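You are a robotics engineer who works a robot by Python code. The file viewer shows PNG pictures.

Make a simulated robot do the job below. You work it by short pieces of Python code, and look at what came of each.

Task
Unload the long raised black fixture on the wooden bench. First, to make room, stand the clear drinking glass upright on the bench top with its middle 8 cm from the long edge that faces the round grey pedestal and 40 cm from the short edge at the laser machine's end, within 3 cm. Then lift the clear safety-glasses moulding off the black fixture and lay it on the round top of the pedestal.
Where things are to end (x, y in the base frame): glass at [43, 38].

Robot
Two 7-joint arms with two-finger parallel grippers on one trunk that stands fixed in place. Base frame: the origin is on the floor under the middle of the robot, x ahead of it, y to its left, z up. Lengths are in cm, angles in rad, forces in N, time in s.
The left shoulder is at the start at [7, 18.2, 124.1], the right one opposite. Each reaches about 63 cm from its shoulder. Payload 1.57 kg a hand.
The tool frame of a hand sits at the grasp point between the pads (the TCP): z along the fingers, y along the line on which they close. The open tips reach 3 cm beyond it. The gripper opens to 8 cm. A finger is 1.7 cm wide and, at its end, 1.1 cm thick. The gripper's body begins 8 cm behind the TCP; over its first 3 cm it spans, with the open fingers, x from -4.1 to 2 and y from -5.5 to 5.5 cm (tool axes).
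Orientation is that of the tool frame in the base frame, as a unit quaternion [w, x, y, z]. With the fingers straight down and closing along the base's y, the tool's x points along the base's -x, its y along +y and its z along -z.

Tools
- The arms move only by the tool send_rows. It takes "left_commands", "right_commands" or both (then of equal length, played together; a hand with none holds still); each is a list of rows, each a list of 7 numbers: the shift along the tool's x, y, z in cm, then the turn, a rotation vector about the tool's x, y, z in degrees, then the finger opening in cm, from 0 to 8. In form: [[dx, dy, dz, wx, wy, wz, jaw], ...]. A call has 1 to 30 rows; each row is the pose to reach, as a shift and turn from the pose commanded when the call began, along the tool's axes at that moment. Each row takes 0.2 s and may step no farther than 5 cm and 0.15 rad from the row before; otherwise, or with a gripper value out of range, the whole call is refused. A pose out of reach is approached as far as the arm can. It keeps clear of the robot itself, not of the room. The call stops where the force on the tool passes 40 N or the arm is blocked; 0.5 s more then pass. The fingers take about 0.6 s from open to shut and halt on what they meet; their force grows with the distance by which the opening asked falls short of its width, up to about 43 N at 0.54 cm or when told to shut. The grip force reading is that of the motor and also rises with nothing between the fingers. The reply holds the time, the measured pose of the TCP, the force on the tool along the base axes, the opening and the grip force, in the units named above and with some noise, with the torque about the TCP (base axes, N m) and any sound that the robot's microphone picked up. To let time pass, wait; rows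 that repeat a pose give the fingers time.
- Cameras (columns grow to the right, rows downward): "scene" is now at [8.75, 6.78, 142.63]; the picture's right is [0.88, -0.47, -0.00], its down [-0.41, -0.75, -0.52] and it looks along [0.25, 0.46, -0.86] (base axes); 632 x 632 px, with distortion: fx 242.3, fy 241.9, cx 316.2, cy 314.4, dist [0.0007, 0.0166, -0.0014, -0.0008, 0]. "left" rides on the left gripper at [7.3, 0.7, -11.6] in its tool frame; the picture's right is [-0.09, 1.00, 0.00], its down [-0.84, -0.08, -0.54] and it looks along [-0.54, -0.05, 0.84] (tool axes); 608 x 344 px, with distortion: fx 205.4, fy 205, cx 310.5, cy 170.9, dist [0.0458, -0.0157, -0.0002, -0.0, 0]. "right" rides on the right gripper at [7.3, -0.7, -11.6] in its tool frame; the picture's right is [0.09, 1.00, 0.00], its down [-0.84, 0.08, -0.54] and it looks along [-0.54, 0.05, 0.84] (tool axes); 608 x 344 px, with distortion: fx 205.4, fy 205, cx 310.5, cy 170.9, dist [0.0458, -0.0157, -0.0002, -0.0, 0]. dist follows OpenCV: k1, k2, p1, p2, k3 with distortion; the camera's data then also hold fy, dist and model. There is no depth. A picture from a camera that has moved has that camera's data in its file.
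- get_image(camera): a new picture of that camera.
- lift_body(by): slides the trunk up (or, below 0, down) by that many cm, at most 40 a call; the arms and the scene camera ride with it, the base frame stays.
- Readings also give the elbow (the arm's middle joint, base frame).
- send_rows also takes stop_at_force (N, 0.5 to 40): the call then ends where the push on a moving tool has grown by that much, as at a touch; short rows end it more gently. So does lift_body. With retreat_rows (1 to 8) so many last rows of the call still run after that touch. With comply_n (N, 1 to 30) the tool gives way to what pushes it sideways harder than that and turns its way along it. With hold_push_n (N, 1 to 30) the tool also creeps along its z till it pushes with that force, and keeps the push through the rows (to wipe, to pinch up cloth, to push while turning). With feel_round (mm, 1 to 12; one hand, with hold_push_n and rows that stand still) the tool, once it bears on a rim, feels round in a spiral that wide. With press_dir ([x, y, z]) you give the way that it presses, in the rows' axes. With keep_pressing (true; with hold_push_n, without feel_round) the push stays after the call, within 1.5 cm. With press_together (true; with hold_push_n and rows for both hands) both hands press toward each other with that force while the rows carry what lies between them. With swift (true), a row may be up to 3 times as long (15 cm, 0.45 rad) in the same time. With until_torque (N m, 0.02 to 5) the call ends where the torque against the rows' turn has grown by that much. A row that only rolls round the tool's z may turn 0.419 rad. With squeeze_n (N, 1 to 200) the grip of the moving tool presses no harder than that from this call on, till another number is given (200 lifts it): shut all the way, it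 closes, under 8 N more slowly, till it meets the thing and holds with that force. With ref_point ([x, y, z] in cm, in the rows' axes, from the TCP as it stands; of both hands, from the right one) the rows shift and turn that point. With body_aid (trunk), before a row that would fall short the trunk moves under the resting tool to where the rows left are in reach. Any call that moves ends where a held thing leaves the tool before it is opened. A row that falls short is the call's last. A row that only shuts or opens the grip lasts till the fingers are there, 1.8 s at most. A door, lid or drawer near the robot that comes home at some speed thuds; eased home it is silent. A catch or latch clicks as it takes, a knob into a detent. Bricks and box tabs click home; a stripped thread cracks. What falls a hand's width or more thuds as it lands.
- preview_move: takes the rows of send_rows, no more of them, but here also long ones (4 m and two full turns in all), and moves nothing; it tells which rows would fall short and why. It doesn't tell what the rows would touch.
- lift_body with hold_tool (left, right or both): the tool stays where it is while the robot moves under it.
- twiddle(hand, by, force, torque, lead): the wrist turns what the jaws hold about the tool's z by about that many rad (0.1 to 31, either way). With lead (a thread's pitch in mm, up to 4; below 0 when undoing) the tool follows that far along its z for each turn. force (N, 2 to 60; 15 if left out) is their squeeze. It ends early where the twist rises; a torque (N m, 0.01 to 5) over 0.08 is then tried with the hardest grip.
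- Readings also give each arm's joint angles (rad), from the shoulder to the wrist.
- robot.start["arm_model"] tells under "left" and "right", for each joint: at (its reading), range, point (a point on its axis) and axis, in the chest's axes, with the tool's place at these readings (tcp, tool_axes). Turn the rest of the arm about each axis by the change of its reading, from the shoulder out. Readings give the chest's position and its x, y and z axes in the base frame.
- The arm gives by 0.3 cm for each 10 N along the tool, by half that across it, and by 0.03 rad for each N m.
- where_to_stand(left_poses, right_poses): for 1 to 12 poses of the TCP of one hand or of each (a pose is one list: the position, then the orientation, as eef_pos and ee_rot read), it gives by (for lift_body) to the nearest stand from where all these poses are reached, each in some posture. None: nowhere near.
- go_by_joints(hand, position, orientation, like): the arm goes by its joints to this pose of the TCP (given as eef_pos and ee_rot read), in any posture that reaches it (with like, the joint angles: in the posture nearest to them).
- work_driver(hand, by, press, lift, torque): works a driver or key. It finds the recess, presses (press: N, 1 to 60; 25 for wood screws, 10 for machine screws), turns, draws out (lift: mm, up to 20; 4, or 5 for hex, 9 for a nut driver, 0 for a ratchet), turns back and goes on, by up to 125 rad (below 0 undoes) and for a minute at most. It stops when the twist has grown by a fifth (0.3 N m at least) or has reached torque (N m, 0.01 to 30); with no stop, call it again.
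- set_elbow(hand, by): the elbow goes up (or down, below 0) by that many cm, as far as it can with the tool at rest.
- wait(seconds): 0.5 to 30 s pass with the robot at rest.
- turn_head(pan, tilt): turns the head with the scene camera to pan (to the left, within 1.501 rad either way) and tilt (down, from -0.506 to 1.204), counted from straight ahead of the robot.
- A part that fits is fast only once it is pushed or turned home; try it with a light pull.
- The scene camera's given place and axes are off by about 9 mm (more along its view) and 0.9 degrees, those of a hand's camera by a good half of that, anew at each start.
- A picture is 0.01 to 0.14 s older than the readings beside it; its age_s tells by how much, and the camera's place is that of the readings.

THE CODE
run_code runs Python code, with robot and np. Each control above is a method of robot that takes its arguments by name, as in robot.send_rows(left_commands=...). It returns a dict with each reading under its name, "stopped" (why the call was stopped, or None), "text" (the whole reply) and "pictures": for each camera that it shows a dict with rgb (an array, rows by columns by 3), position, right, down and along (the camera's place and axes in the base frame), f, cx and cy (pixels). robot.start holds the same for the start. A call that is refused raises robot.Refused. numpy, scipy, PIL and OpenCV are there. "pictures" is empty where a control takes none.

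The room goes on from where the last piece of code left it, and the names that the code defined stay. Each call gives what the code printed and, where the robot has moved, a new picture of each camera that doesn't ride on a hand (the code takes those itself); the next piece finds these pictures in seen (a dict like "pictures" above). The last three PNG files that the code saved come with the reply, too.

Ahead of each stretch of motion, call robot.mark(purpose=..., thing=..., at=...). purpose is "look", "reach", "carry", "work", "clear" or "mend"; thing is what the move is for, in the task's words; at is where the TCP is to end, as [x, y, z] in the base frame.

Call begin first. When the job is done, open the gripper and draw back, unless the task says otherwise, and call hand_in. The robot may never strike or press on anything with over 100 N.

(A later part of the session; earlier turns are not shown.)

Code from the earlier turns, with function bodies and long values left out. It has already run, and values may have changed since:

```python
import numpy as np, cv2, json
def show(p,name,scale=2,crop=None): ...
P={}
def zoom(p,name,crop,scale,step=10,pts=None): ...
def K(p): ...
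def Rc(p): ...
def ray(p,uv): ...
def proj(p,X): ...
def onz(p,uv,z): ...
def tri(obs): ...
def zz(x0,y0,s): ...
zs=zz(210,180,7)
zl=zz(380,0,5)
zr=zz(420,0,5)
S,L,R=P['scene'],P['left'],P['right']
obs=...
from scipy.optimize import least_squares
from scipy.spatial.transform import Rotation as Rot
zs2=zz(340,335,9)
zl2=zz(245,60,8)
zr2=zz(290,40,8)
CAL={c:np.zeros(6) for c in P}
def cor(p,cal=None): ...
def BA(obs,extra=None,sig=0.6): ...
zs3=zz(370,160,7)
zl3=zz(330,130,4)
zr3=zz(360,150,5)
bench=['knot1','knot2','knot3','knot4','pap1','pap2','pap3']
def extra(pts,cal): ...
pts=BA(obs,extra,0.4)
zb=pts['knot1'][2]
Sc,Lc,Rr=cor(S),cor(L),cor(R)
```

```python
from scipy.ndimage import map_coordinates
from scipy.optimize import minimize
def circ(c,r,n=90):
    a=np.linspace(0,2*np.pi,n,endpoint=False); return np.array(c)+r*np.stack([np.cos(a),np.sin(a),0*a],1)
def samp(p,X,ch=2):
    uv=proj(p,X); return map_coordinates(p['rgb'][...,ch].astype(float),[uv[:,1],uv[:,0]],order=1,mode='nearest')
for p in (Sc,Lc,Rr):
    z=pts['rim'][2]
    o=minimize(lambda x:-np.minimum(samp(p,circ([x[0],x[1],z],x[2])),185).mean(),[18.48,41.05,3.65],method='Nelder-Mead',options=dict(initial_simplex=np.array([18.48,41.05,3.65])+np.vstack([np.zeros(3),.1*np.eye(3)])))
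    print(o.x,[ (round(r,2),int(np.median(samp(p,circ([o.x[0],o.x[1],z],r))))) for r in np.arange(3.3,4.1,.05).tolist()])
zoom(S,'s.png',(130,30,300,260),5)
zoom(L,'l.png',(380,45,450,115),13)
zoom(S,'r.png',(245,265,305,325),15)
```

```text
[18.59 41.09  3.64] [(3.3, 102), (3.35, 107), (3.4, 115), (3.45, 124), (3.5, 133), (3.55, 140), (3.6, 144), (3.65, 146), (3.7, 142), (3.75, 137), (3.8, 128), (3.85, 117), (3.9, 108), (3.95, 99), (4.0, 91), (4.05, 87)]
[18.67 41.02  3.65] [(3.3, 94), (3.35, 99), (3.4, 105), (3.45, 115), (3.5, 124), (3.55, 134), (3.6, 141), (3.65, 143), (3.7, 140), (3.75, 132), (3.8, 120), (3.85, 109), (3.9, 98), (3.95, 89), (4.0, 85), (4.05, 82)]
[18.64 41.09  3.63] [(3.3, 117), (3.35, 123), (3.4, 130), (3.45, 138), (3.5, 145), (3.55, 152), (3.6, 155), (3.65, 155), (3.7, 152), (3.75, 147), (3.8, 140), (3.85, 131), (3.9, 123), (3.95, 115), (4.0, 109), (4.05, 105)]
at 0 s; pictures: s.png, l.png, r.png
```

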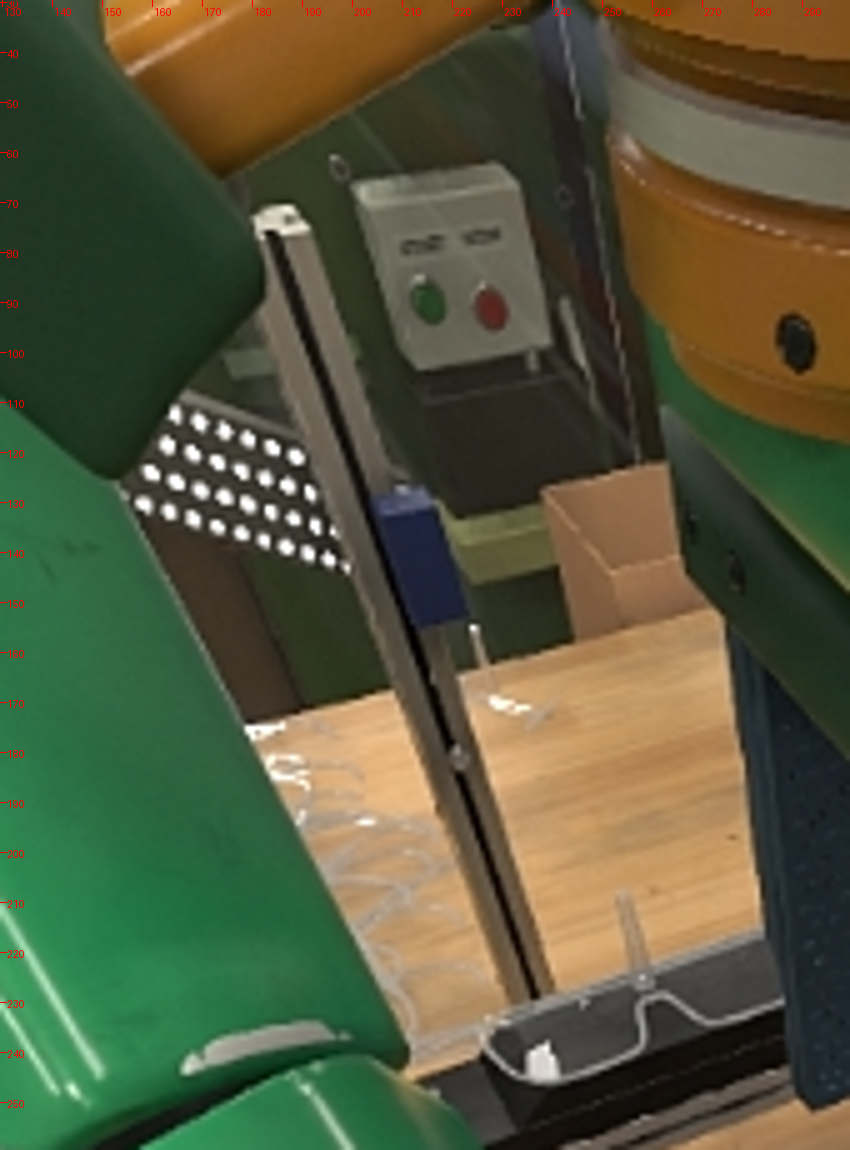

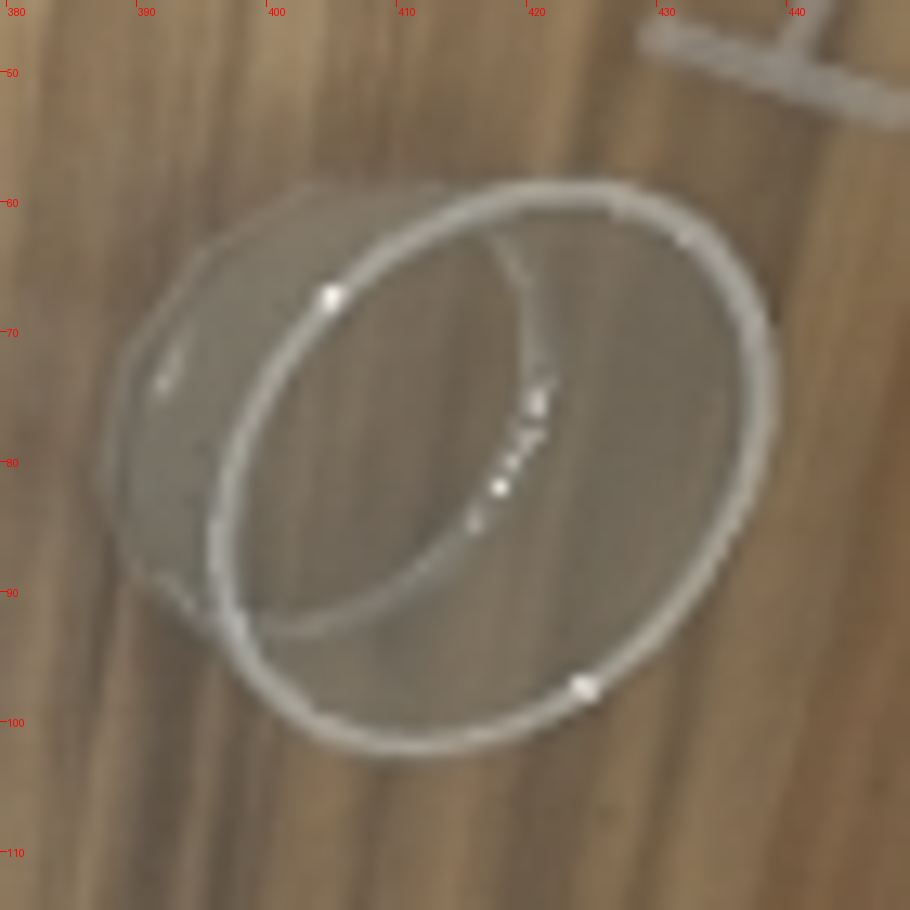

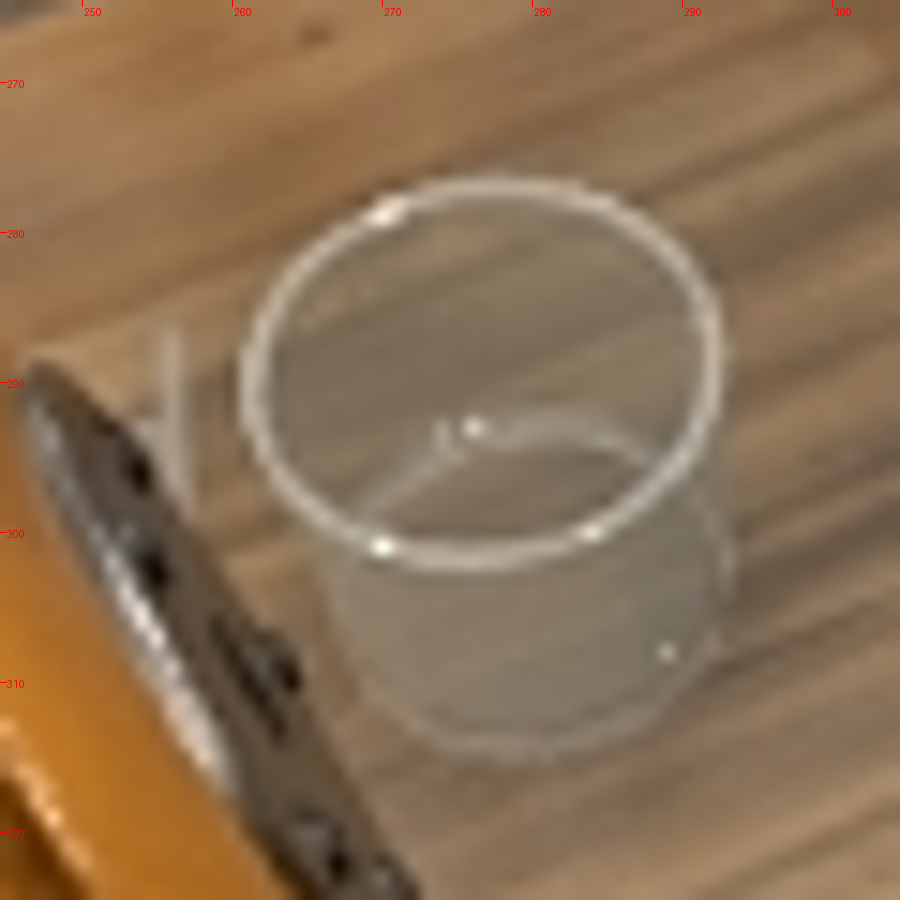

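```python
def xline(obs):
    A=[];b=[]
    for p,uv in obs:
        o,d=ray(p,uv); n=np.array([d[2],-d[1]]);n/=np.linalg.norm(n);A.append(n);b.append(n@o[1:])
    return np.linalg.lstsq(np.array(A),np.array(b),rcond=None)[0]
print('rail low',xline([(Sc,zs(400,550)),(Lc,zl(420,510)),(Rr,zr(750,540))]))
print('black low',xline([(Sc,zs(400,492)),(Lc,zl(472,510)),(Rr,zr(832,540))]))
print('lens front',xline([(Sc,zs(205,463)),(Lc,zl(612,370))]), 'lens back',xline([(Sc,zs(400,288)),(Lc,zl(700,585))]))
def vline(obs):
    A=[];b=[]
    for p,uv in obs:
        o,d=ray(p,uv); n=np.array([d[1],-d[0]]);n/=np.linalg.norm(n);A.append(n);b.append(n@o[:2])
    return np.linalg.lstsq(np.array(A),np.array(b),rcond=None)[0]
pp=vline([(Sc,zs(130,180)),(Lc,zl(1000,310))]);print('post',pp)
o,d=ray(Sc,(184,76));print('post top',o+d*(pp[1]-o[1])/d[1])
def q2R(q): return Rot.from_quat([q[1],q[2],q[3],q[0]])
def R2q(r): x=r.as_quat(); return [float(x[3]),float(x[0]),float(x[1]),float(x[2])]
def ori(az,tilt):
    # fingers down, leaning so that they point toward azimuth az; camera on the near side
    return Rot.from_euler('z',az,degrees=True)*Rot.from_euler('y',-tilt,degrees=True)*q2R([0,0,1,0])
def pose(r,h='left'): return np.array(r[h+'_eef_pos'],float),q2R(r[h+'_ee_rot'])
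def rows_of(p0,R0,path):
    return [[*map(float,R0.inv().apply(p-p0)),*map(float,np.degrees((R0.inv()*Rr_).as_rotvec())),float(j)] for p,Rr_,j in path]
def ease(t): return t*t*(3-2*t)
def bez(ctrl,s):
    c=[np.array(x,float) for x in ctrl]
    while len(c)>1: c=[a*(1-s)+b*s for a,b in zip(c,c[1:])]
    return c[0]
def slerp(Ra,Rb,s): return Ra*Rot.from_rotvec((Ra.inv()*Rb).as_rotvec()*s)
def mkpath(ctrl,Ra,Rb,n,j0,j1=None,rs=(0,1),js=(0,1)):
    out=[]; j1=j0 if j1 is None else j1
    for i in range(1,n+1):
        t=i/n; u=ease(np.clip((t-rs[0])/(rs[1]-rs[0]),0,1)); v=np.clip((t-js[0])/(js[1]-js[0]),0,1)
        out.append((bez(ctrl,ease(t)),slerp(Ra,Rb,u),j0+(j1-j0)*v))
    return out
p0,R0=pose(robot.start)
Rg=ori(75,15); G=np.array([18.5,40.8,95.5]); pre=G-7.5*Rg.apply([0,0,1])
print(Rg.as_matrix(),pre)
path=mkpath([p0,pre-10*Rg.apply([0,0,1]),pre],R0,Rg,15,8)
rows1=rows_of(p0,R0,path)
ext=[(G,Rg,8),(G+[0,0,4],Rg,8),(np.array([43,38,99.5]),Rg,8),(np.array([43,38,95.5]),Rg,8)]
print(robot.preview_move(left_commands=rows_of(p0,R0,path+ext))['text'])
```

```text
rail low [49.05 98.25]
black low [ 49.45 100.28]
lens front [ 47.78 105.85] lens back [ 54.79 103.88]
post [17.13 63.8 ]
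post top [ 17.21  63.8  127.23]
[[-0.25 -0.97  0.07]
 [-0.93  0.26  0.25]
 [-0.26  0.   -0.97]] [ 18.    38.92 102.74]
every row is in reach
at 0 s; pictures: scene
```

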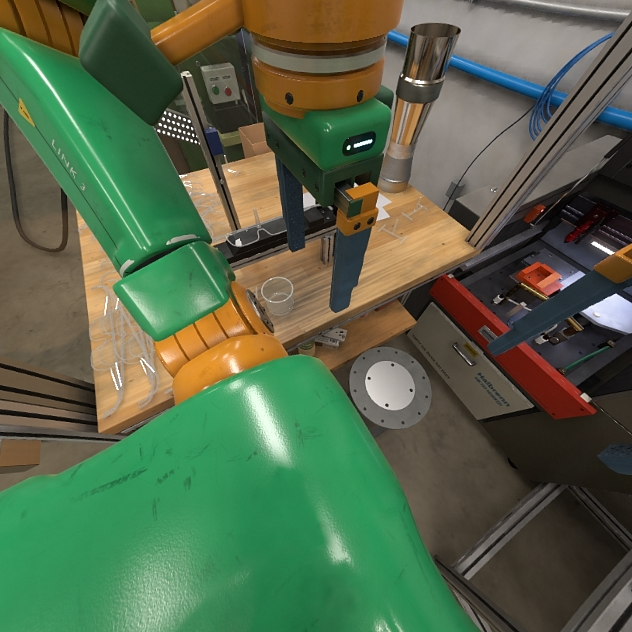

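```python
robot.mark(purpose='reach',thing='clear drinking glass',at=G.tolist())
r=robot.send_rows(left_commands=rows1); print(r['text'])
def grab(c):
    g=robot.get_image(camera=c); p=g['pictures'][c]; p['cam']=c; return p
L1=grab('left');S1=grab('scene');R1=grab('right')
print({k:v for k,v in L1.items() if k!='rgb'})
show(L1,'l.png',2);show(R1,'r.png',2)
```

```text
clock: 4.0
left_eef_pos: [17.87, 38.94, 102.96]
left_ee_rot: [0.104, -0.603, 0.786, 0.083]
left_force: [0.2, -0.3, -0.5]
left_moment: [-0.03, -0.01, -0.02]
left_finger_gap: 8.01
left_gripper_force: 0.0
left_joint angles: [1.072, 2.201, -1.342, 2.487, -1.82, 1.262, -1.428]
left_elbow: [-2.54, 37.2, 129.45]
right_eef_pos: [27.76, 1.85, 125.48]
right_ee_rot: [0.0, 0.0, 1.0, 0.0]
right_force: [-0.2, -0.2, 0.0]
right_moment: [0.0, -0.01, -0.01]
right_finger_gap: 7.99
right_gripper_force: 0.0
right_joint angles: [2.243, 0.021, -1.347, 1.279, -0.949, 1.934, -1.686]
right_elbow: [23.51, -16.57, 137.82]
left joints allow a turn about the tool's z of: [1.571, -4.538]
trunk travel left (down, up): [-87.9, 6.1]
chest position: [0.05, 0.3, 124.04]
chest axes: [[1.0, 0.0, -0.0012], [0.0, 1.0, -0.0019], [0.0012, 0.0019, 1.0]]
head pan, tilt: [1.077, 1.025]
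{'position': array([ 14.62,  29.38, 112.25]), 'right': array([-0.94,  0.34,  0.03]), 'down': array([0.25, 0.62, 0.74]), 'along': array([ 0.24,  0.7 , -0.67]), 'f': 205.4, 'cx': 310.5, 'cy': 170.9, 'fy': 205.0, 'dist': array([ 0.05, -0.02, -0.  , -0.  ,  0.  ]), 'model': 'radial', 'age_s': 0.042, 'cam': 'left'}
at 4 s; pictures: scene, l.png, r.png
```

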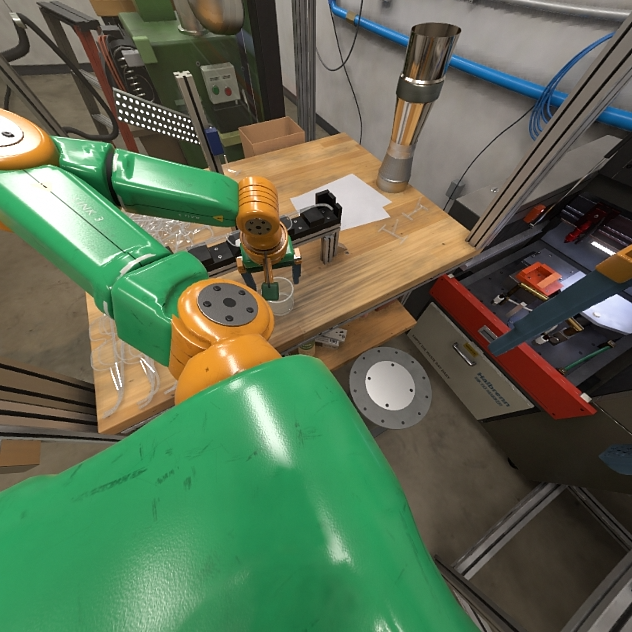

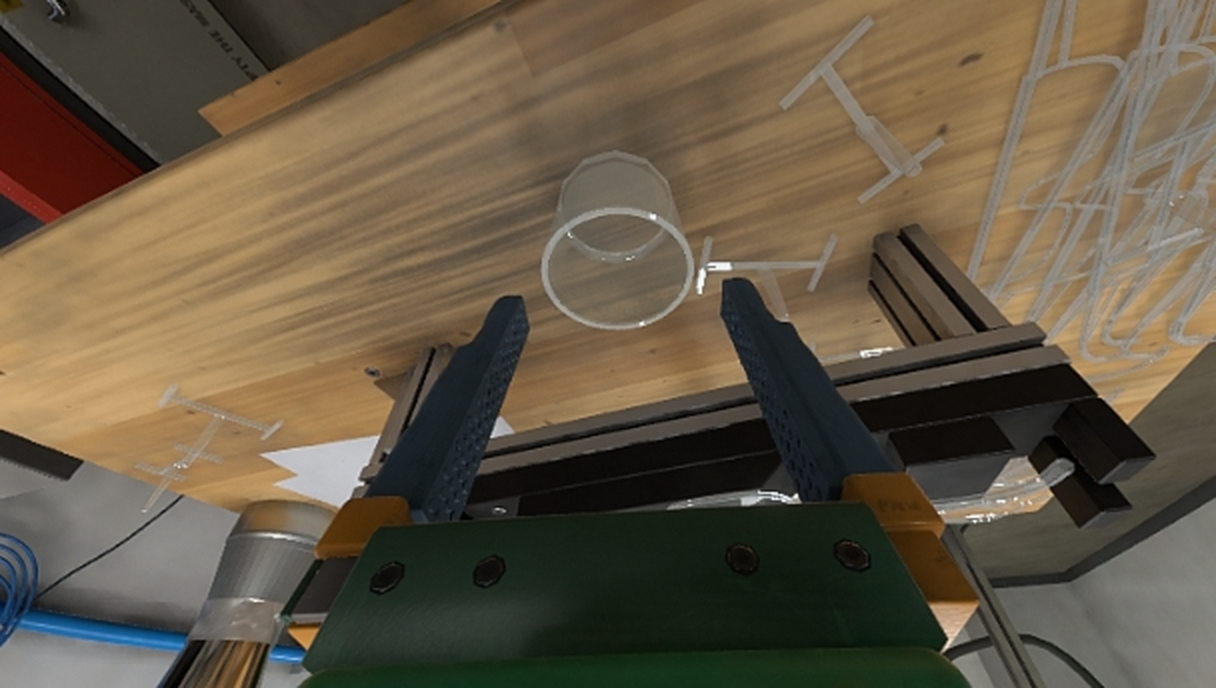

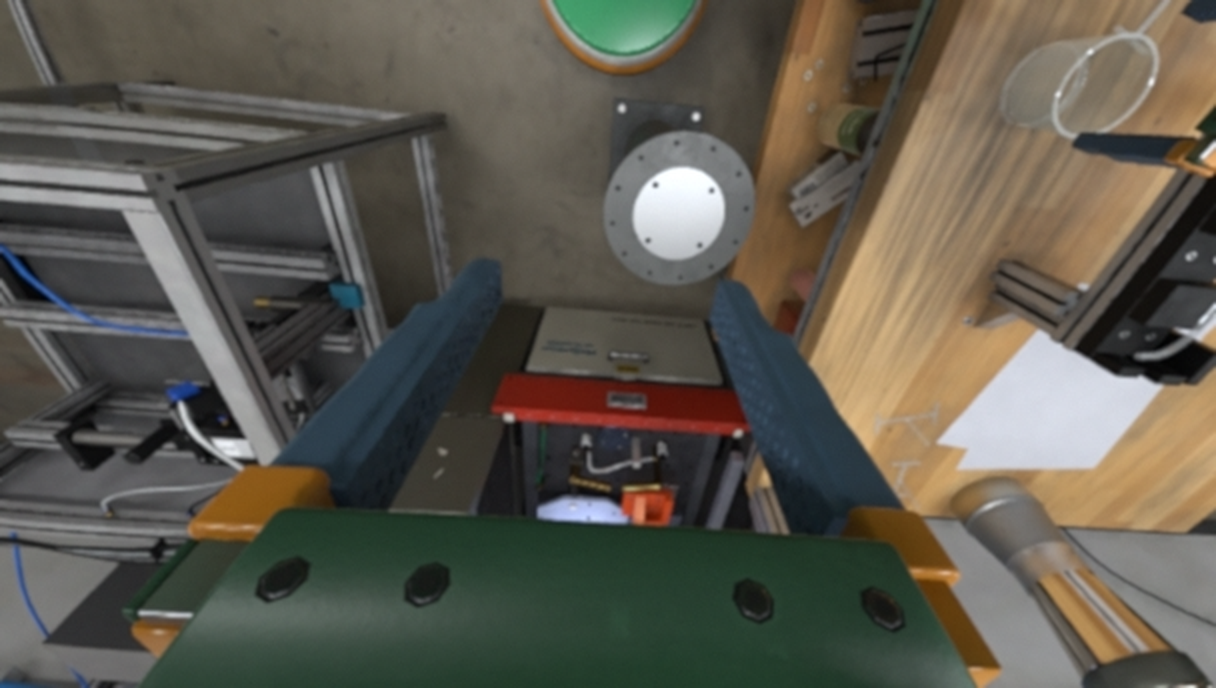

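```python
r1=r
zoom(L1,'l.png',(215,60,425,275),5.5)
zoom(L1,'l2.png',(60,140,340,280),4.5)
zoom(L1,'l3.png',(320,140,600,280),4.5)
```

```text
at 4 s; pictures: l.png, l2.png, l3.png
```

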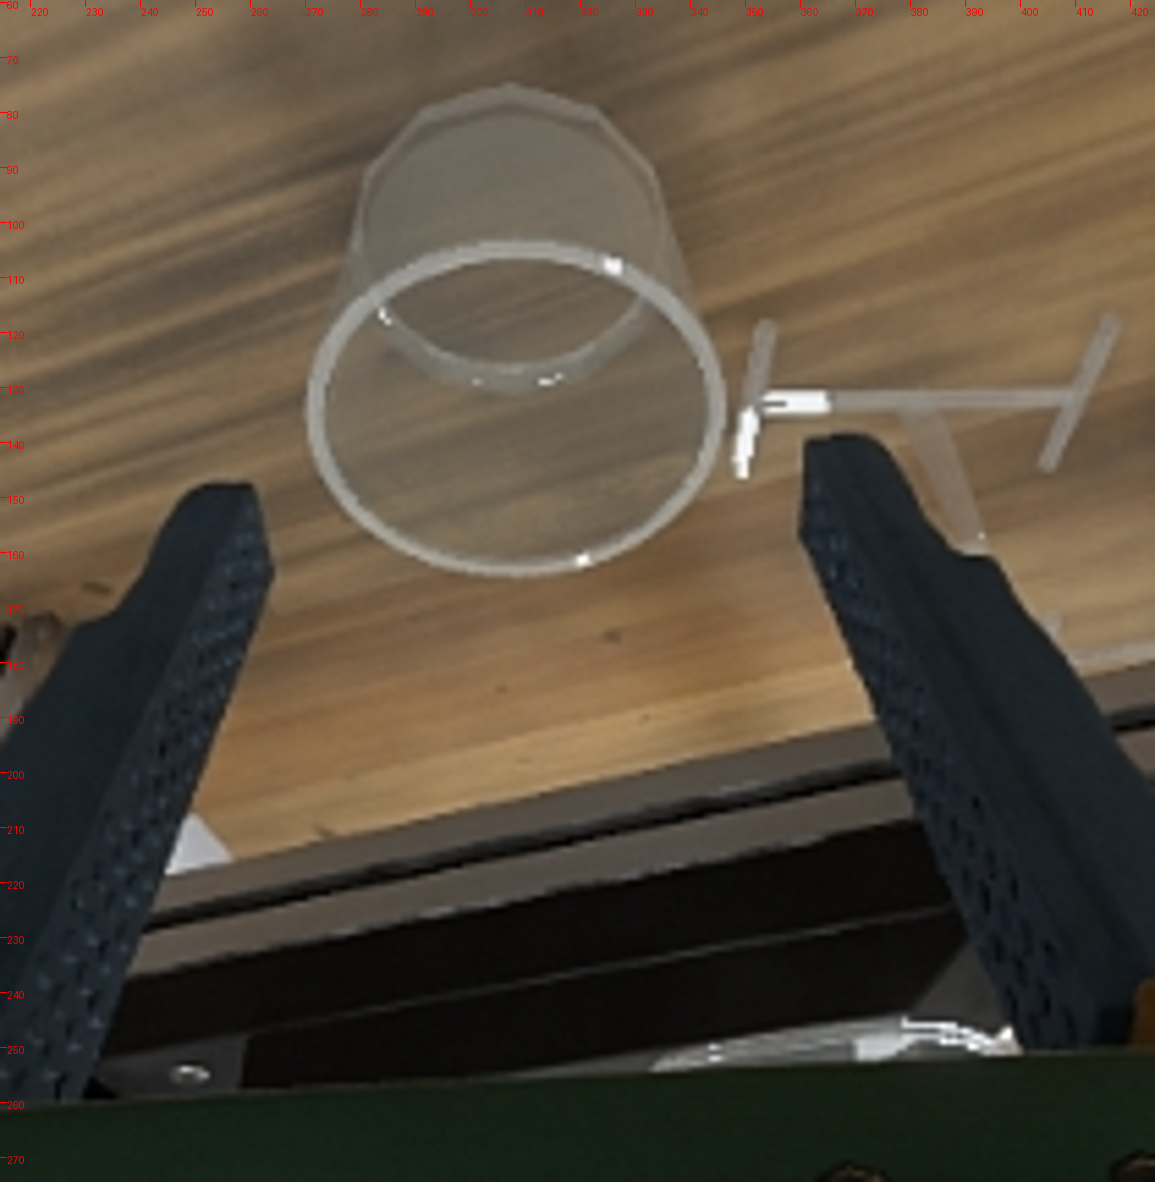

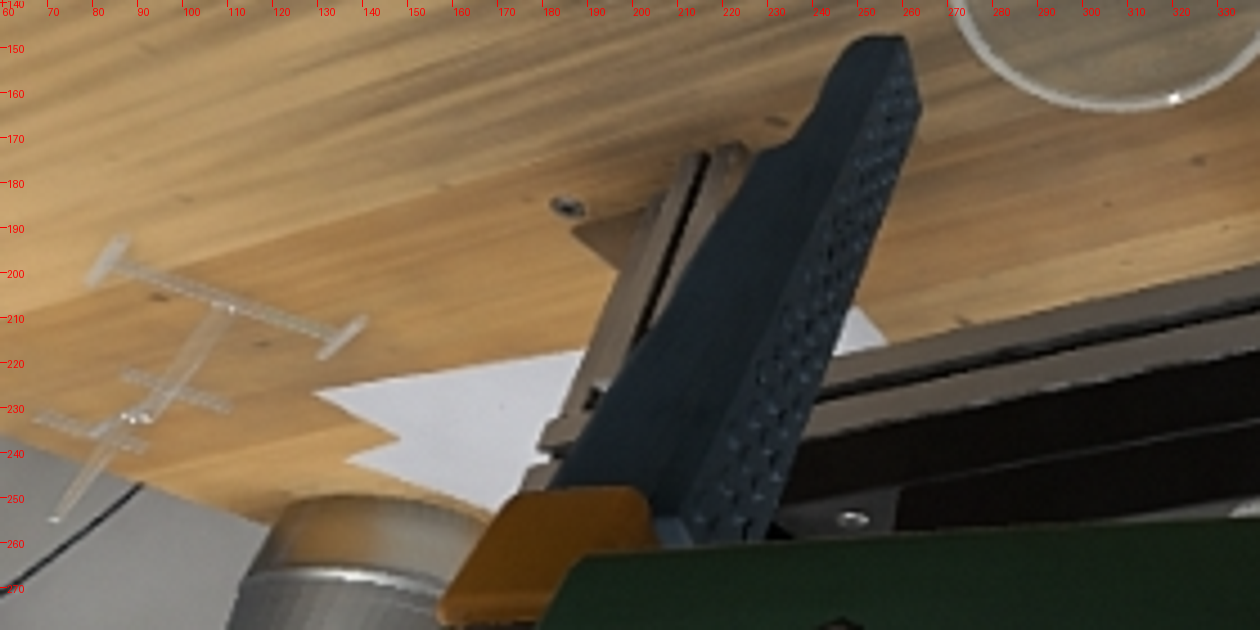

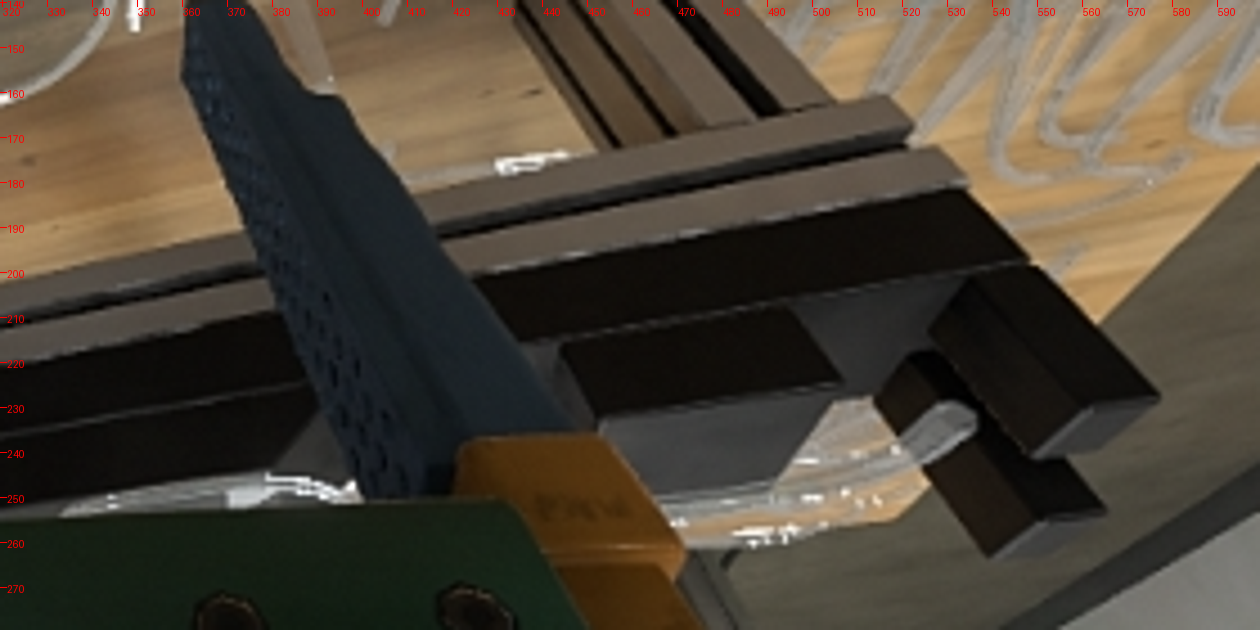

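```python
za=zz(215,60,5.5);zb_=zz(60,140,4.5);zc=zz(320,140,4.5)
for k,uv in dict(knot1=za(611,636),knot2=za(95,587),brk=zb_(568,207),knot4=zb_(158,298),pap1=zb_(314,394),pap2=zb_(343,461),scr3=zb_(852,519)).items(): obs[k].append((L1,uv))
obs.pop('rim');obs.pop('bot')
p1,Rt1=pose(r1)
def toolray(p,uv,pt,Rt):
    o,d=ray(p,uv); return Rt.inv().apply(o-pt),Rt.inv().apply(d)
def fingers(cal):
    c=cor(L1,cal); out=[]
    for a,b in [((252,484),(806,440)),((274,573),(799,531))]:
        o,d=toolray(c,za(*a),p1,Rt1);A=o+d*(-4-o[1])/d[1]
        o,d=toolray(c,za(*b),p1,Rt1);B=o+d*(4-o[1])/d[1]
        out.append((A,B))
    return out
print(fingers(CAL));print(fingers({'left':np.zeros(6)}))
def extra2(pts,cal):
    r=list(extra(pts,cal))
    f=fingers(cal)
    for A,B in f: r+=[(A[0]-B[0])/.08,(A[2]-B[2])/.12]
    r.append(np.mean([A[0]+B[0] for A,B in f])/2/.15)
    r+=list((pts['sprue_top']-pts['sprue_base'])[:2]/.3)
    return r
pts=BA(obs,extra2,0.4)
print(fingers(CAL))
def fitrim(p,z,x0):
    return minimize(lambda x:-np.minimum(samp(p,circ([x[0],x[1],z],x[2])),185).mean(),x0,method='Nelder-Mead',options=dict(initial_simplex=np.array(x0)+np.vstack([np.zeros(3),.1*np.eye(3)]))).x
c=cor(L1)
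for z in (95.5,96,96.5,97):
    q=np.array([onz(c,za(*u),z) for u in [(316,412),(717,405),(513,248),(522,571),(380,300),(650,292),(380,525),(660,520)]])
    x=least_squares(lambda x:np.linalg.norm(q[:,:2]-x[:2],axis=1)-x[2],[18,41,3.6]).x
    res=[fitrim(c,z,x)]
    for p,pc in ((S,Sc),(L,Lc),(R,Rr)):
        g=onz(cor(p),proj(pc,[18.63,41.06,95.91])[0],z); res.append(fitrim(cor(p),z,[g[0],g[1],3.62]))
    print(z,res,'tool',Rt1.inv().apply(np.array([*res[0][:2],z])-p1))
```

```text
[(array([ 1.17, -4.  ,  2.4 ]), array([0.83, 4.  , 3.16])), (array([-0.32, -4.  ,  2.41]), array([-0.77,  4.  ,  3.31]))]
[(array([ 0.29, -4.  ,  3.27]), array([0.27, 4.  , 3.25])), (array([-1.22, -4.  ,  3.25]), array([-1.31,  4.  ,  3.43]))]
scene [ 0.95  0.13  0.19 -0.13  0.81  0.43] [0.3  0.28 0.29 0.2  0.25 0.19]
left [-0.14 -0.17 -0.94  0.05  0.32 -0.15] [0.05 0.18 0.2  0.14 0.17 0.15]
right [ 0.4   0.37  0.27 -0.07 -0.09  0.19] [0.21 0.21 0.27 0.16 0.18 0.17]
knot1 [20.43 54.65 89.88] [0.09 0.26 0.32] [0.2, 0.3, 0.0, 0.1]
knot2 [33.7  47.1  89.88] [0.14 0.22 0.32] [0.2, 0.4, 0.2, 0.3]
scr1 [ 37.48  49.99 103.28] [0.18 0.25 0.31] [0.2, 0.0, 0.1]
scr2 [ 37.45  52.59 103.31] [0.18 0.27 0.31] [0.3, 0.1, 0.1]
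scr3 [ 29.69  49.88 103.41] [0.12 0.17 0.26] [0.2, 0.1, 0.1]
sprue_top [ 20.46  52.19 110.31] [0.2  0.56 0.55] [1.0, 0.4]
sprue_base [ 20.45  51.76 105.98] [0.2  0.54 0.59] [0.7, 0.4]
temple_end [ 38.69  50.18 105.01] [0.19 0.25 0.3 ] [0.2, 0.3, 0.3]
p1 [35.02  8.19 67.55] [0.27 0.17 0.76] [0.1, 0.0, 0.1]
p2 [35.17 17.33 67.4 ] [0.25 0.17 0.73] [0.1, 0.0, 0.1]
p3 [44.22 17.21 67.64] [0.35 0.19 0.77] [0.1, 0.0, 0.1]
p4 [44.14  8.11 67.61] [0.37 0.19 0.8 ] [0.1, 0.1, 0.1]
f1 [28.95  2.28  1.37] [0.34 0.31 0.94] [0.1, 0.1]
f2 [29.18 23.6   1.43] [0.32 0.31 0.93] [0.1, 0.1]
brk [43.78 48.27 89.94] [0.23 0.24 0.33] [0.3, 0.3, 0.0]
knot3 [71.91 37.18 89.88] [0.37 0.28 0.32] [0.1, 0.1]
knot4 [63.54 47.03 89.86] [0.32 0.27 0.32] [0.2, 0.4, 0.1]
pap1 [65.69 55.41 89.86] [0.35 0.33 0.32] [0.3, 0.4, 0.3]
pap2 [71.23 61.51 89.88] [0.4  0.39 0.32] [0.0, 0.0, 0.1]
pap3 [68.54 83.28 89.89] [0.41 0.55 0.32] [0.3, 0.4]
[(array([ 0.93, -4.  ,  2.6 ]), array([0.96, 4.  , 2.54])), (array([-0.59, -4.  ,  2.61]), array([-0.6 ,  4.  ,  2.68]))]
95.5 [array([18.93, 41.79,  3.85]), array([18.81, 41.67,  3.7 ]), array([18.91, 41.47,  3.71]), array([18.65, 41.93,  3.69])] tool [-0.95 -0.33  7.99]
96 [array([18.8 , 41.4 ,  3.74]), array([18.71, 41.29,  3.66]), array([18.8 , 41.24,  3.66]), array([18.68, 41.44,  3.64])] tool [-0.69 -0.3   7.4 ]
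96.5 [array([18.67, 41.02,  3.63]), array([18.61, 40.91,  3.62]), array([18.7 , 41.01,  3.62]), array([18.71, 40.95,  3.6 ])] tool [-0.43 -0.27  6.81]
97 [array([18.54, 40.64,  3.51]), array([18.51, 40.54,  3.58]), array([18.59, 40.78,  3.58]), array([18.74, 40.46,  3.55])] tool [-0.18 -0.24  6.23]
at 4 s; pictures: none, as the robot has not moved
```

```python
def outer(c,cen,z):
    E=[]
    for a in np.linspace(0,2*np.pi,72,endpoint=False):
        rr=np.arange(3.3,4.4,.02); X=np.array([cen[0],cen[1],z])+rr[:,None]*np.array([np.cos(a),np.sin(a),0])
        uv=proj(c,X); im=c['rgb'].astype(float); v=map_coordinates(im[...,2]*.6+im[...,1]*.4,[uv[:,1],uv[:,0]],order=3)
        E.append(X[np.argmin(np.gradient(v))])
    E=np.array(E); o=least_squares(lambda x:np.linalg.norm(E[:,:2]-x[:2],axis=1)-x[2],[*cen,3.7],loss='soft_l1',f_scale=.03)
    return o.x,E,np.std(o.fun)
x,E,sd=outer(c,(18.67,41.02),96.5); print(x,sd,Rt1.inv().apply(np.array([*x[:2],96.5])-p1))
T=Rt1.inv().apply(E-p1);print(T[:,1].min(),T[:,1].max())
mid=proj(c,p1+Rt1.apply([[0,0,z] for z in np.arange(-4,9,1.)]));print(mid)
print(proj(c,[*x[:2],96.5]),proj(c,[18.67,41.02,96.5]))
sides=proj(c,p1+Rt1.apply([[-.4,y,6.8] for y in(-4,4)]))
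zoom(L1,'l.png',(245,70,375,190),9,pts=np.vstack([proj(c,E),mid,sides]))
```

```text
[18.67 41.01  3.8 ] 0.13333609968838403 [-0.43 -0.27  6.81]
-4.053794213423997 4.114871363933723
[[311.37 210.58]
 [311.29 198.64]
 [311.23 188.27]
 [311.17 179.17]
 [311.12 171.12]
 [311.07 163.94]
 [311.03 157.49]
 [311.   151.68]
 [310.96 146.4 ]
 [310.93 141.59]
 [310.9  137.19]
 [310.88 133.14]
 [310.86 129.41]]
[[308.55 138.08]] [[308.59 138.13]]
at 4 s; pictures: l.png
```

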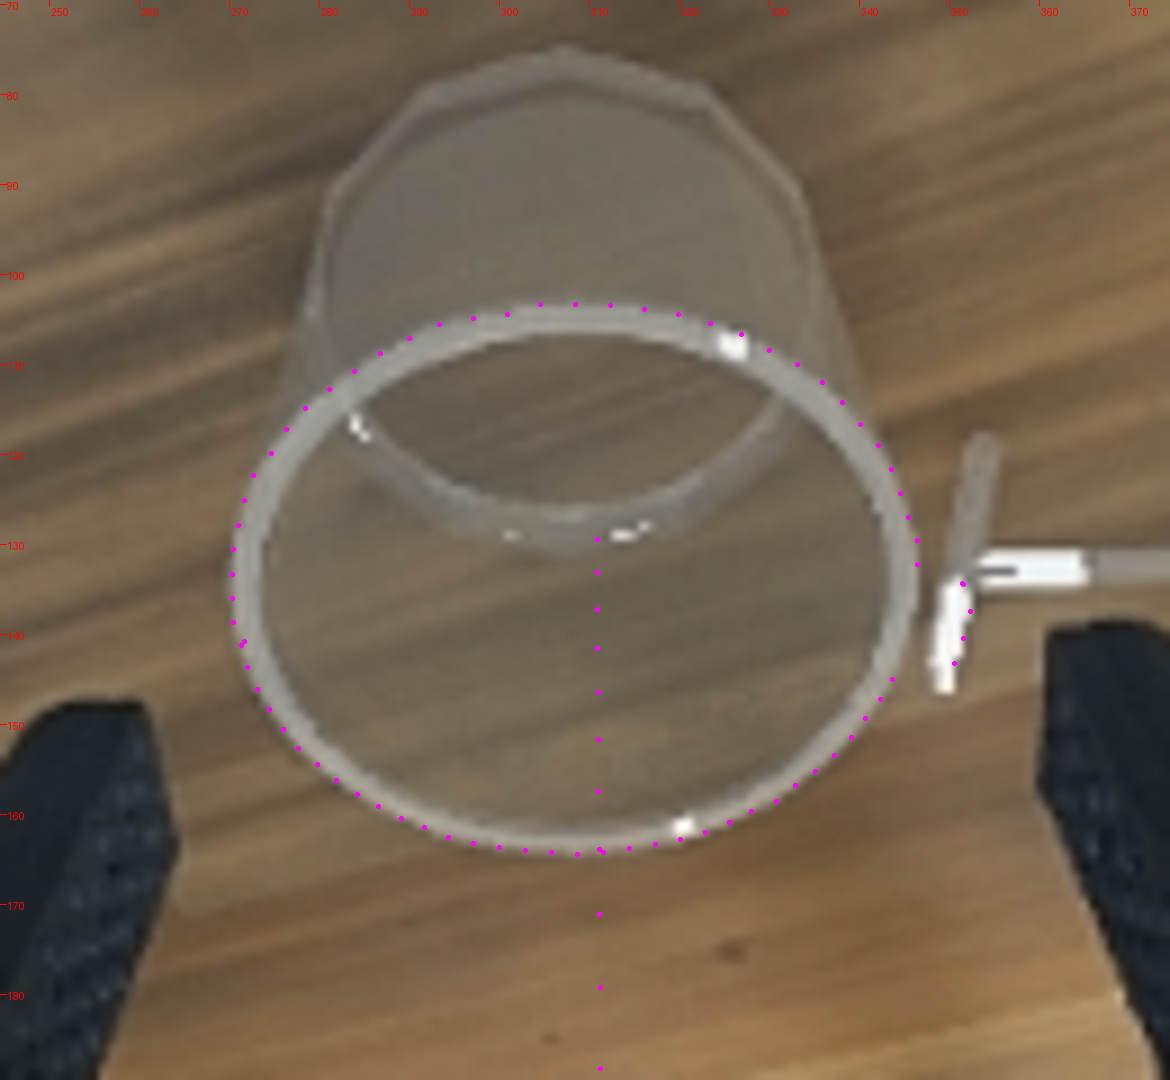

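```python
rows=[[-.43*ease(min(1,t*1.3)),-.27*ease(min(1,t*1.3)),3.3*ease(t),0,0,0,8] for t in np.linspace(0,1,5)[1:].tolist()]
r=robot.send_rows(left_commands=rows); print(r['text']); r2=r
L2=grab('left'); p2,Rt2=pose(r); c=cor(L2)
x,E,sd=outer(c,(18.67,41.02),96.5); print(x,sd,Rt2.inv().apply(np.array([*x[:2],96.5])-p2))
zoom(L2,'l.png',(215,70,405,220),6,pts=proj(c,E))
```

```text
clock: 5.2
left_eef_pos: [18.46, 40.01, 99.73]
left_ee_rot: [0.103, -0.603, 0.787, 0.083]
left_force: [0.2, -0.2, -0.5]
left_moment: [0.03, 0.04, 0.01]
left_finger_gap: 8.01
left_gripper_force: 0.0
left_joint angles: [1.028, 2.108, -1.47, 2.395, -1.955, 1.157, -1.388]
left_elbow: [-0.83, 38.16, 129.1]
right_eef_pos: [27.75, 1.85, 125.49]
right_ee_rot: [0.0, 0.0, 1.0, 0.0]
right_force: [-0.3, 0.7, 0.3]
right_moment: [0.0, 0.01, -0.02]
right_finger_gap: 7.99
right_gripper_force: 0.1
right_joint angles: [2.244, 0.021, -1.347, 1.281, -0.949, 1.934, -1.684]
right_elbow: [23.51, -16.57, 137.82]
left joints allow a turn about the tool's z of: [1.745, -4.538]
trunk travel left (down, up): [-87.9, 6.1]
chest position: [0.05, 0.31, 124.04]
chest axes: [[1.0, 0.0, -0.0012], [0.0, 1.0, -0.0021], [0.0012, 0.0021, 1.0]]
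head pan, tilt: [1.077, 1.025]
[18.56 41.1   3.84] 0.12097823218353528 [-0.2   0.16  3.4 ]
at 5 s; pictures: scene, l.png
```

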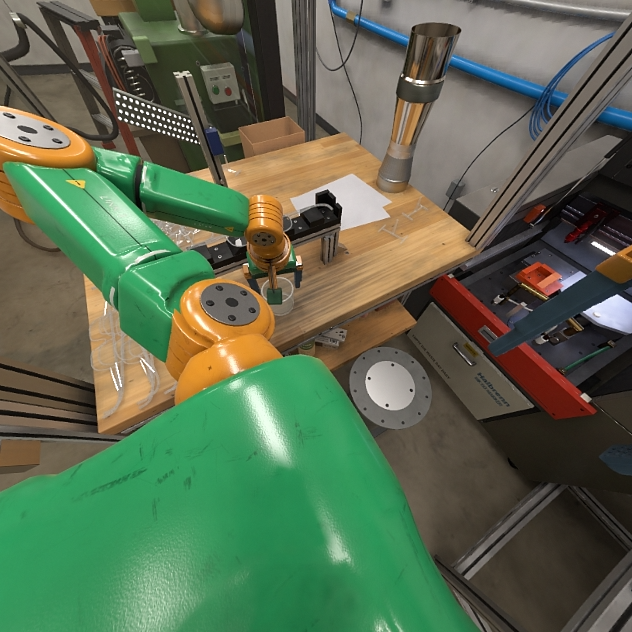

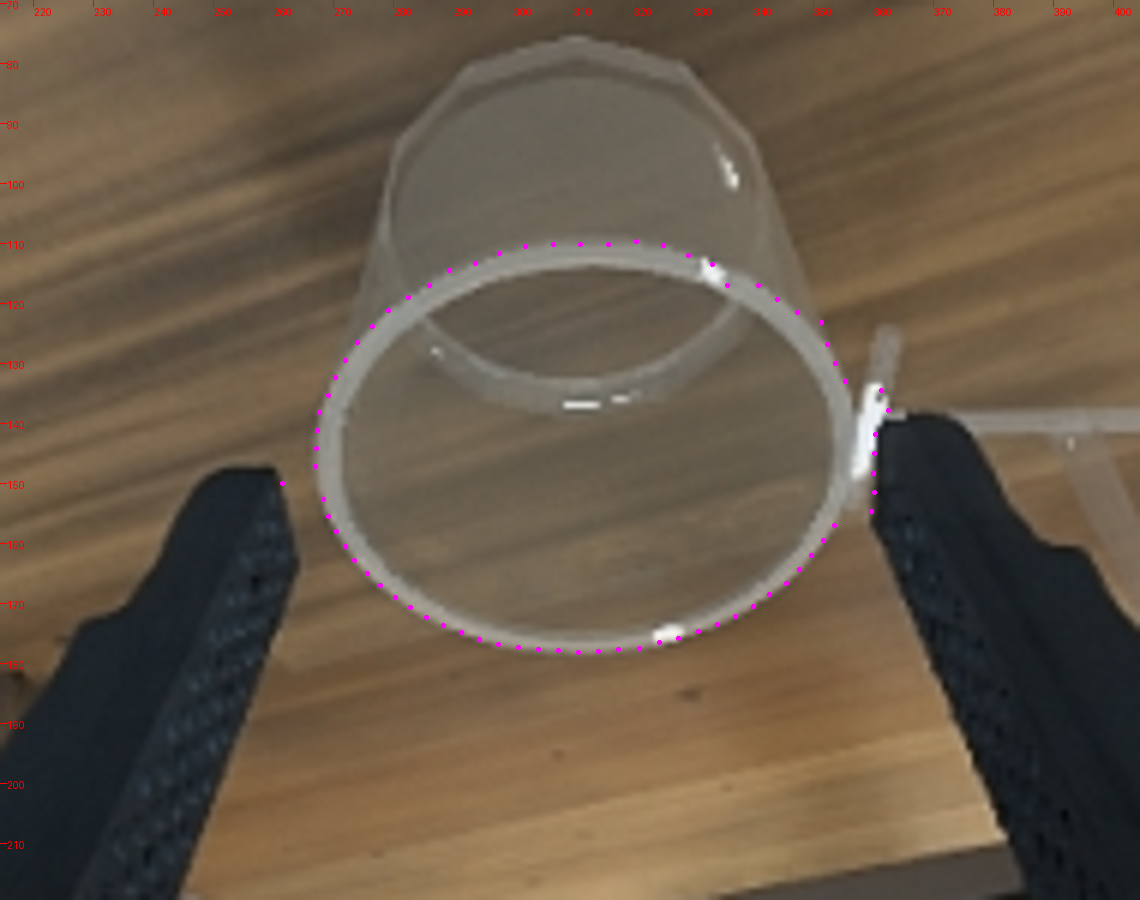

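```python
rows=[[-.05*t,.07*min(1,t*4),4.2*t,0,0,0,8] for t in np.linspace(0,1,9)[1:].tolist()]
r=robot.send_rows(left_commands=rows,stop_at_force=3); print(r['stopped'],r['left_eef_pos'],r['left_force'])
if not r['stopped']:
    r=robot.send_rows(left_commands=[[0,0,0,0,0,0,0]],squeeze_n=15); print(r['text'])
r3=r; L3=grab('left'); show(L3,'l.png',2); R3=grab('right'); zoom(R3,'r.png',(420,0,608,220),4)
```

```text
None [18.72, 41.17, 95.73] [-0.3, 0.3, 0.1]
clock: 8.5
left_eef_pos: [18.61, 41.19, 95.68]
left_ee_rot: [0.102, -0.603, 0.787, 0.081]
left_force: [-1.0, -0.8, 1.0]
left_mean force: [-0.16, -0.13, 0.67]
left_moment: [0.05, 0.0, 0.02]
left_finger_gap: 7.27
left_gripper_force: 12.3
left_joint angles: [0.979, 2.004, -1.621, 2.272, -2.098, 1.009, -1.33]
left_elbow: [1.35, 39.17, 128.13]
right_eef_pos: [27.73, 1.84, 125.49]
right_ee_rot: [0.0, 0.0, 1.0, 0.0]
right_force: [0.7, -0.2, -0.2]
right_mean force: [-0.07, -0.01, -0.07]
right_moment: [0.03, 0.01, 0.02]
right_finger_gap: 7.99
right_gripper_force: 0.0
right_joint angles: [2.244, 0.019, -1.347, 1.279, -0.949, 1.934, -1.686]
right_elbow: [23.65, -16.66, 138.46]
left joints allow a turn about the tool's z of: [1.745, -5.061]
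trunk travel left (down, up): [-87.9, 6.1]
chest position: [0.02, 0.27, 124.04]
chest axes: [[1.0, 0.0, -0.0009], [0.0, 1.0, -0.0017], [0.0009, 0.0017, 1.0]]
head pan, tilt: [1.077, 1.025]
at 8 s; pictures: scene, l.png, r.png
```

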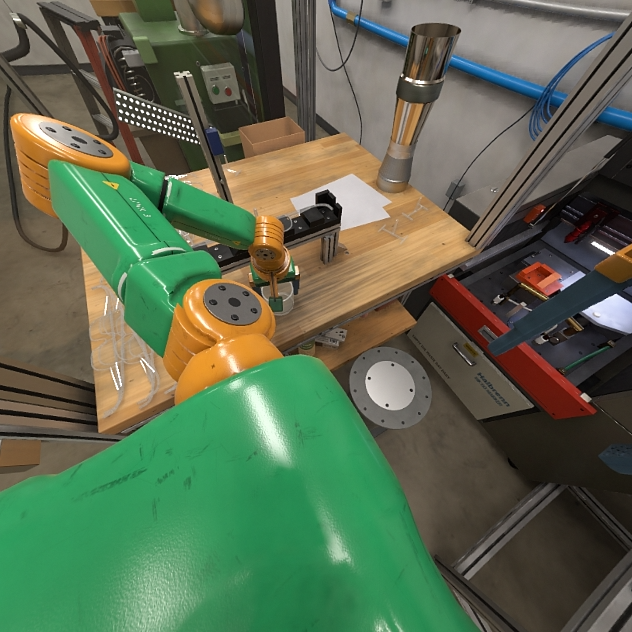

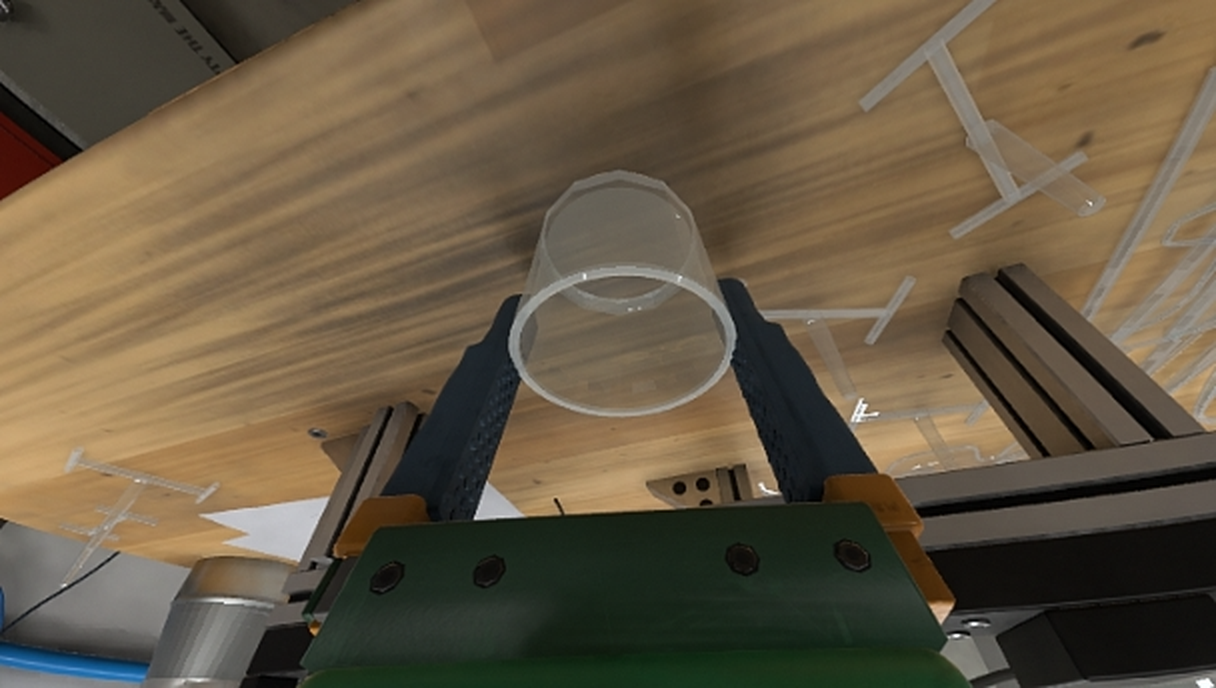

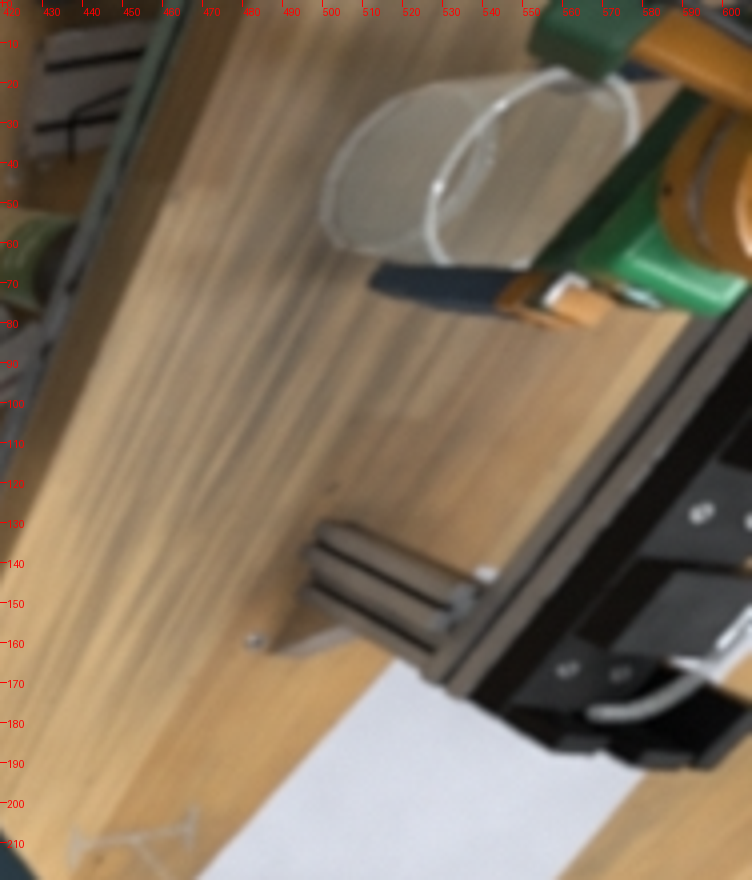

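```python
p3,Rt3=pose(r3)
goal=np.array([43.2,38.3,p3[2]])
robot.mark(purpose='carry',thing='clear drinking glass',at=goal.tolist())
path=mkpath([p3,p3+[0,0,5],p3+[4,-3,4],goal+[-2,0,4],goal+[0,0,4],goal+[0,0,1.0]],Rt3,Rt3,15,0)
r=robot.send_rows(left_commands=rows_of(p3,Rt3,path)); print(r['text']); r4=r
L4=grab('left'); show(L4,'l.png',2); R4=grab('right'); zoom(R4,'r.png',(400,40,608,240),5); S4=grab('scene'); zoom(S4,'s.png',(170,150,400,320),5)
```

```text
clock: 11.3
left_eef_pos: [36.95, 38.65, 99.6]
left_ee_rot: [0.1, -0.601, 0.788, 0.086]
left_force: [-0.3, -0.9, 1.2]
left_moment: [0.07, 0.06, 0.01]
left_finger_gap: 5.14
left_gripper_force: 0.1
left_joint angles: [1.154, 1.223, -1.215, 1.602, -1.974, 1.576, -1.478]
left_elbow: [15.8, 37.78, 121.03]
right_eef_pos: [27.95, 1.84, 125.52]
right_ee_rot: [0.0, 0.0, 1.0, 0.0]
right_force: [-0.7, -0.7, 0.1]
right_moment: [0.01, 0.03, 0.0]
right_finger_gap: 7.99
right_gripper_force: 0.1
right_joint angles: [2.246, 0.019, -1.346, 1.281, -0.948, 1.934, -1.682]
right_elbow: [23.54, -16.66, 138.09]
left joints allow a turn about the tool's z of: [1.571, -4.538]
trunk travel left (down, up): [-87.8, 6.2]
chest position: [0.26, 0.29, 124.16]
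chest axes: [[1.0, -0.0001, -0.0021], [0.0001, 1.0, -0.0018], [0.0021, 0.0018, 1.0]]
head pan, tilt: [1.077, 1.025]
stopped in row 9 (left hand): the held thing left the tool; the commanded pose is now the measured one
at 13 s; pictures: scene, l.png, r.png, s.png
```

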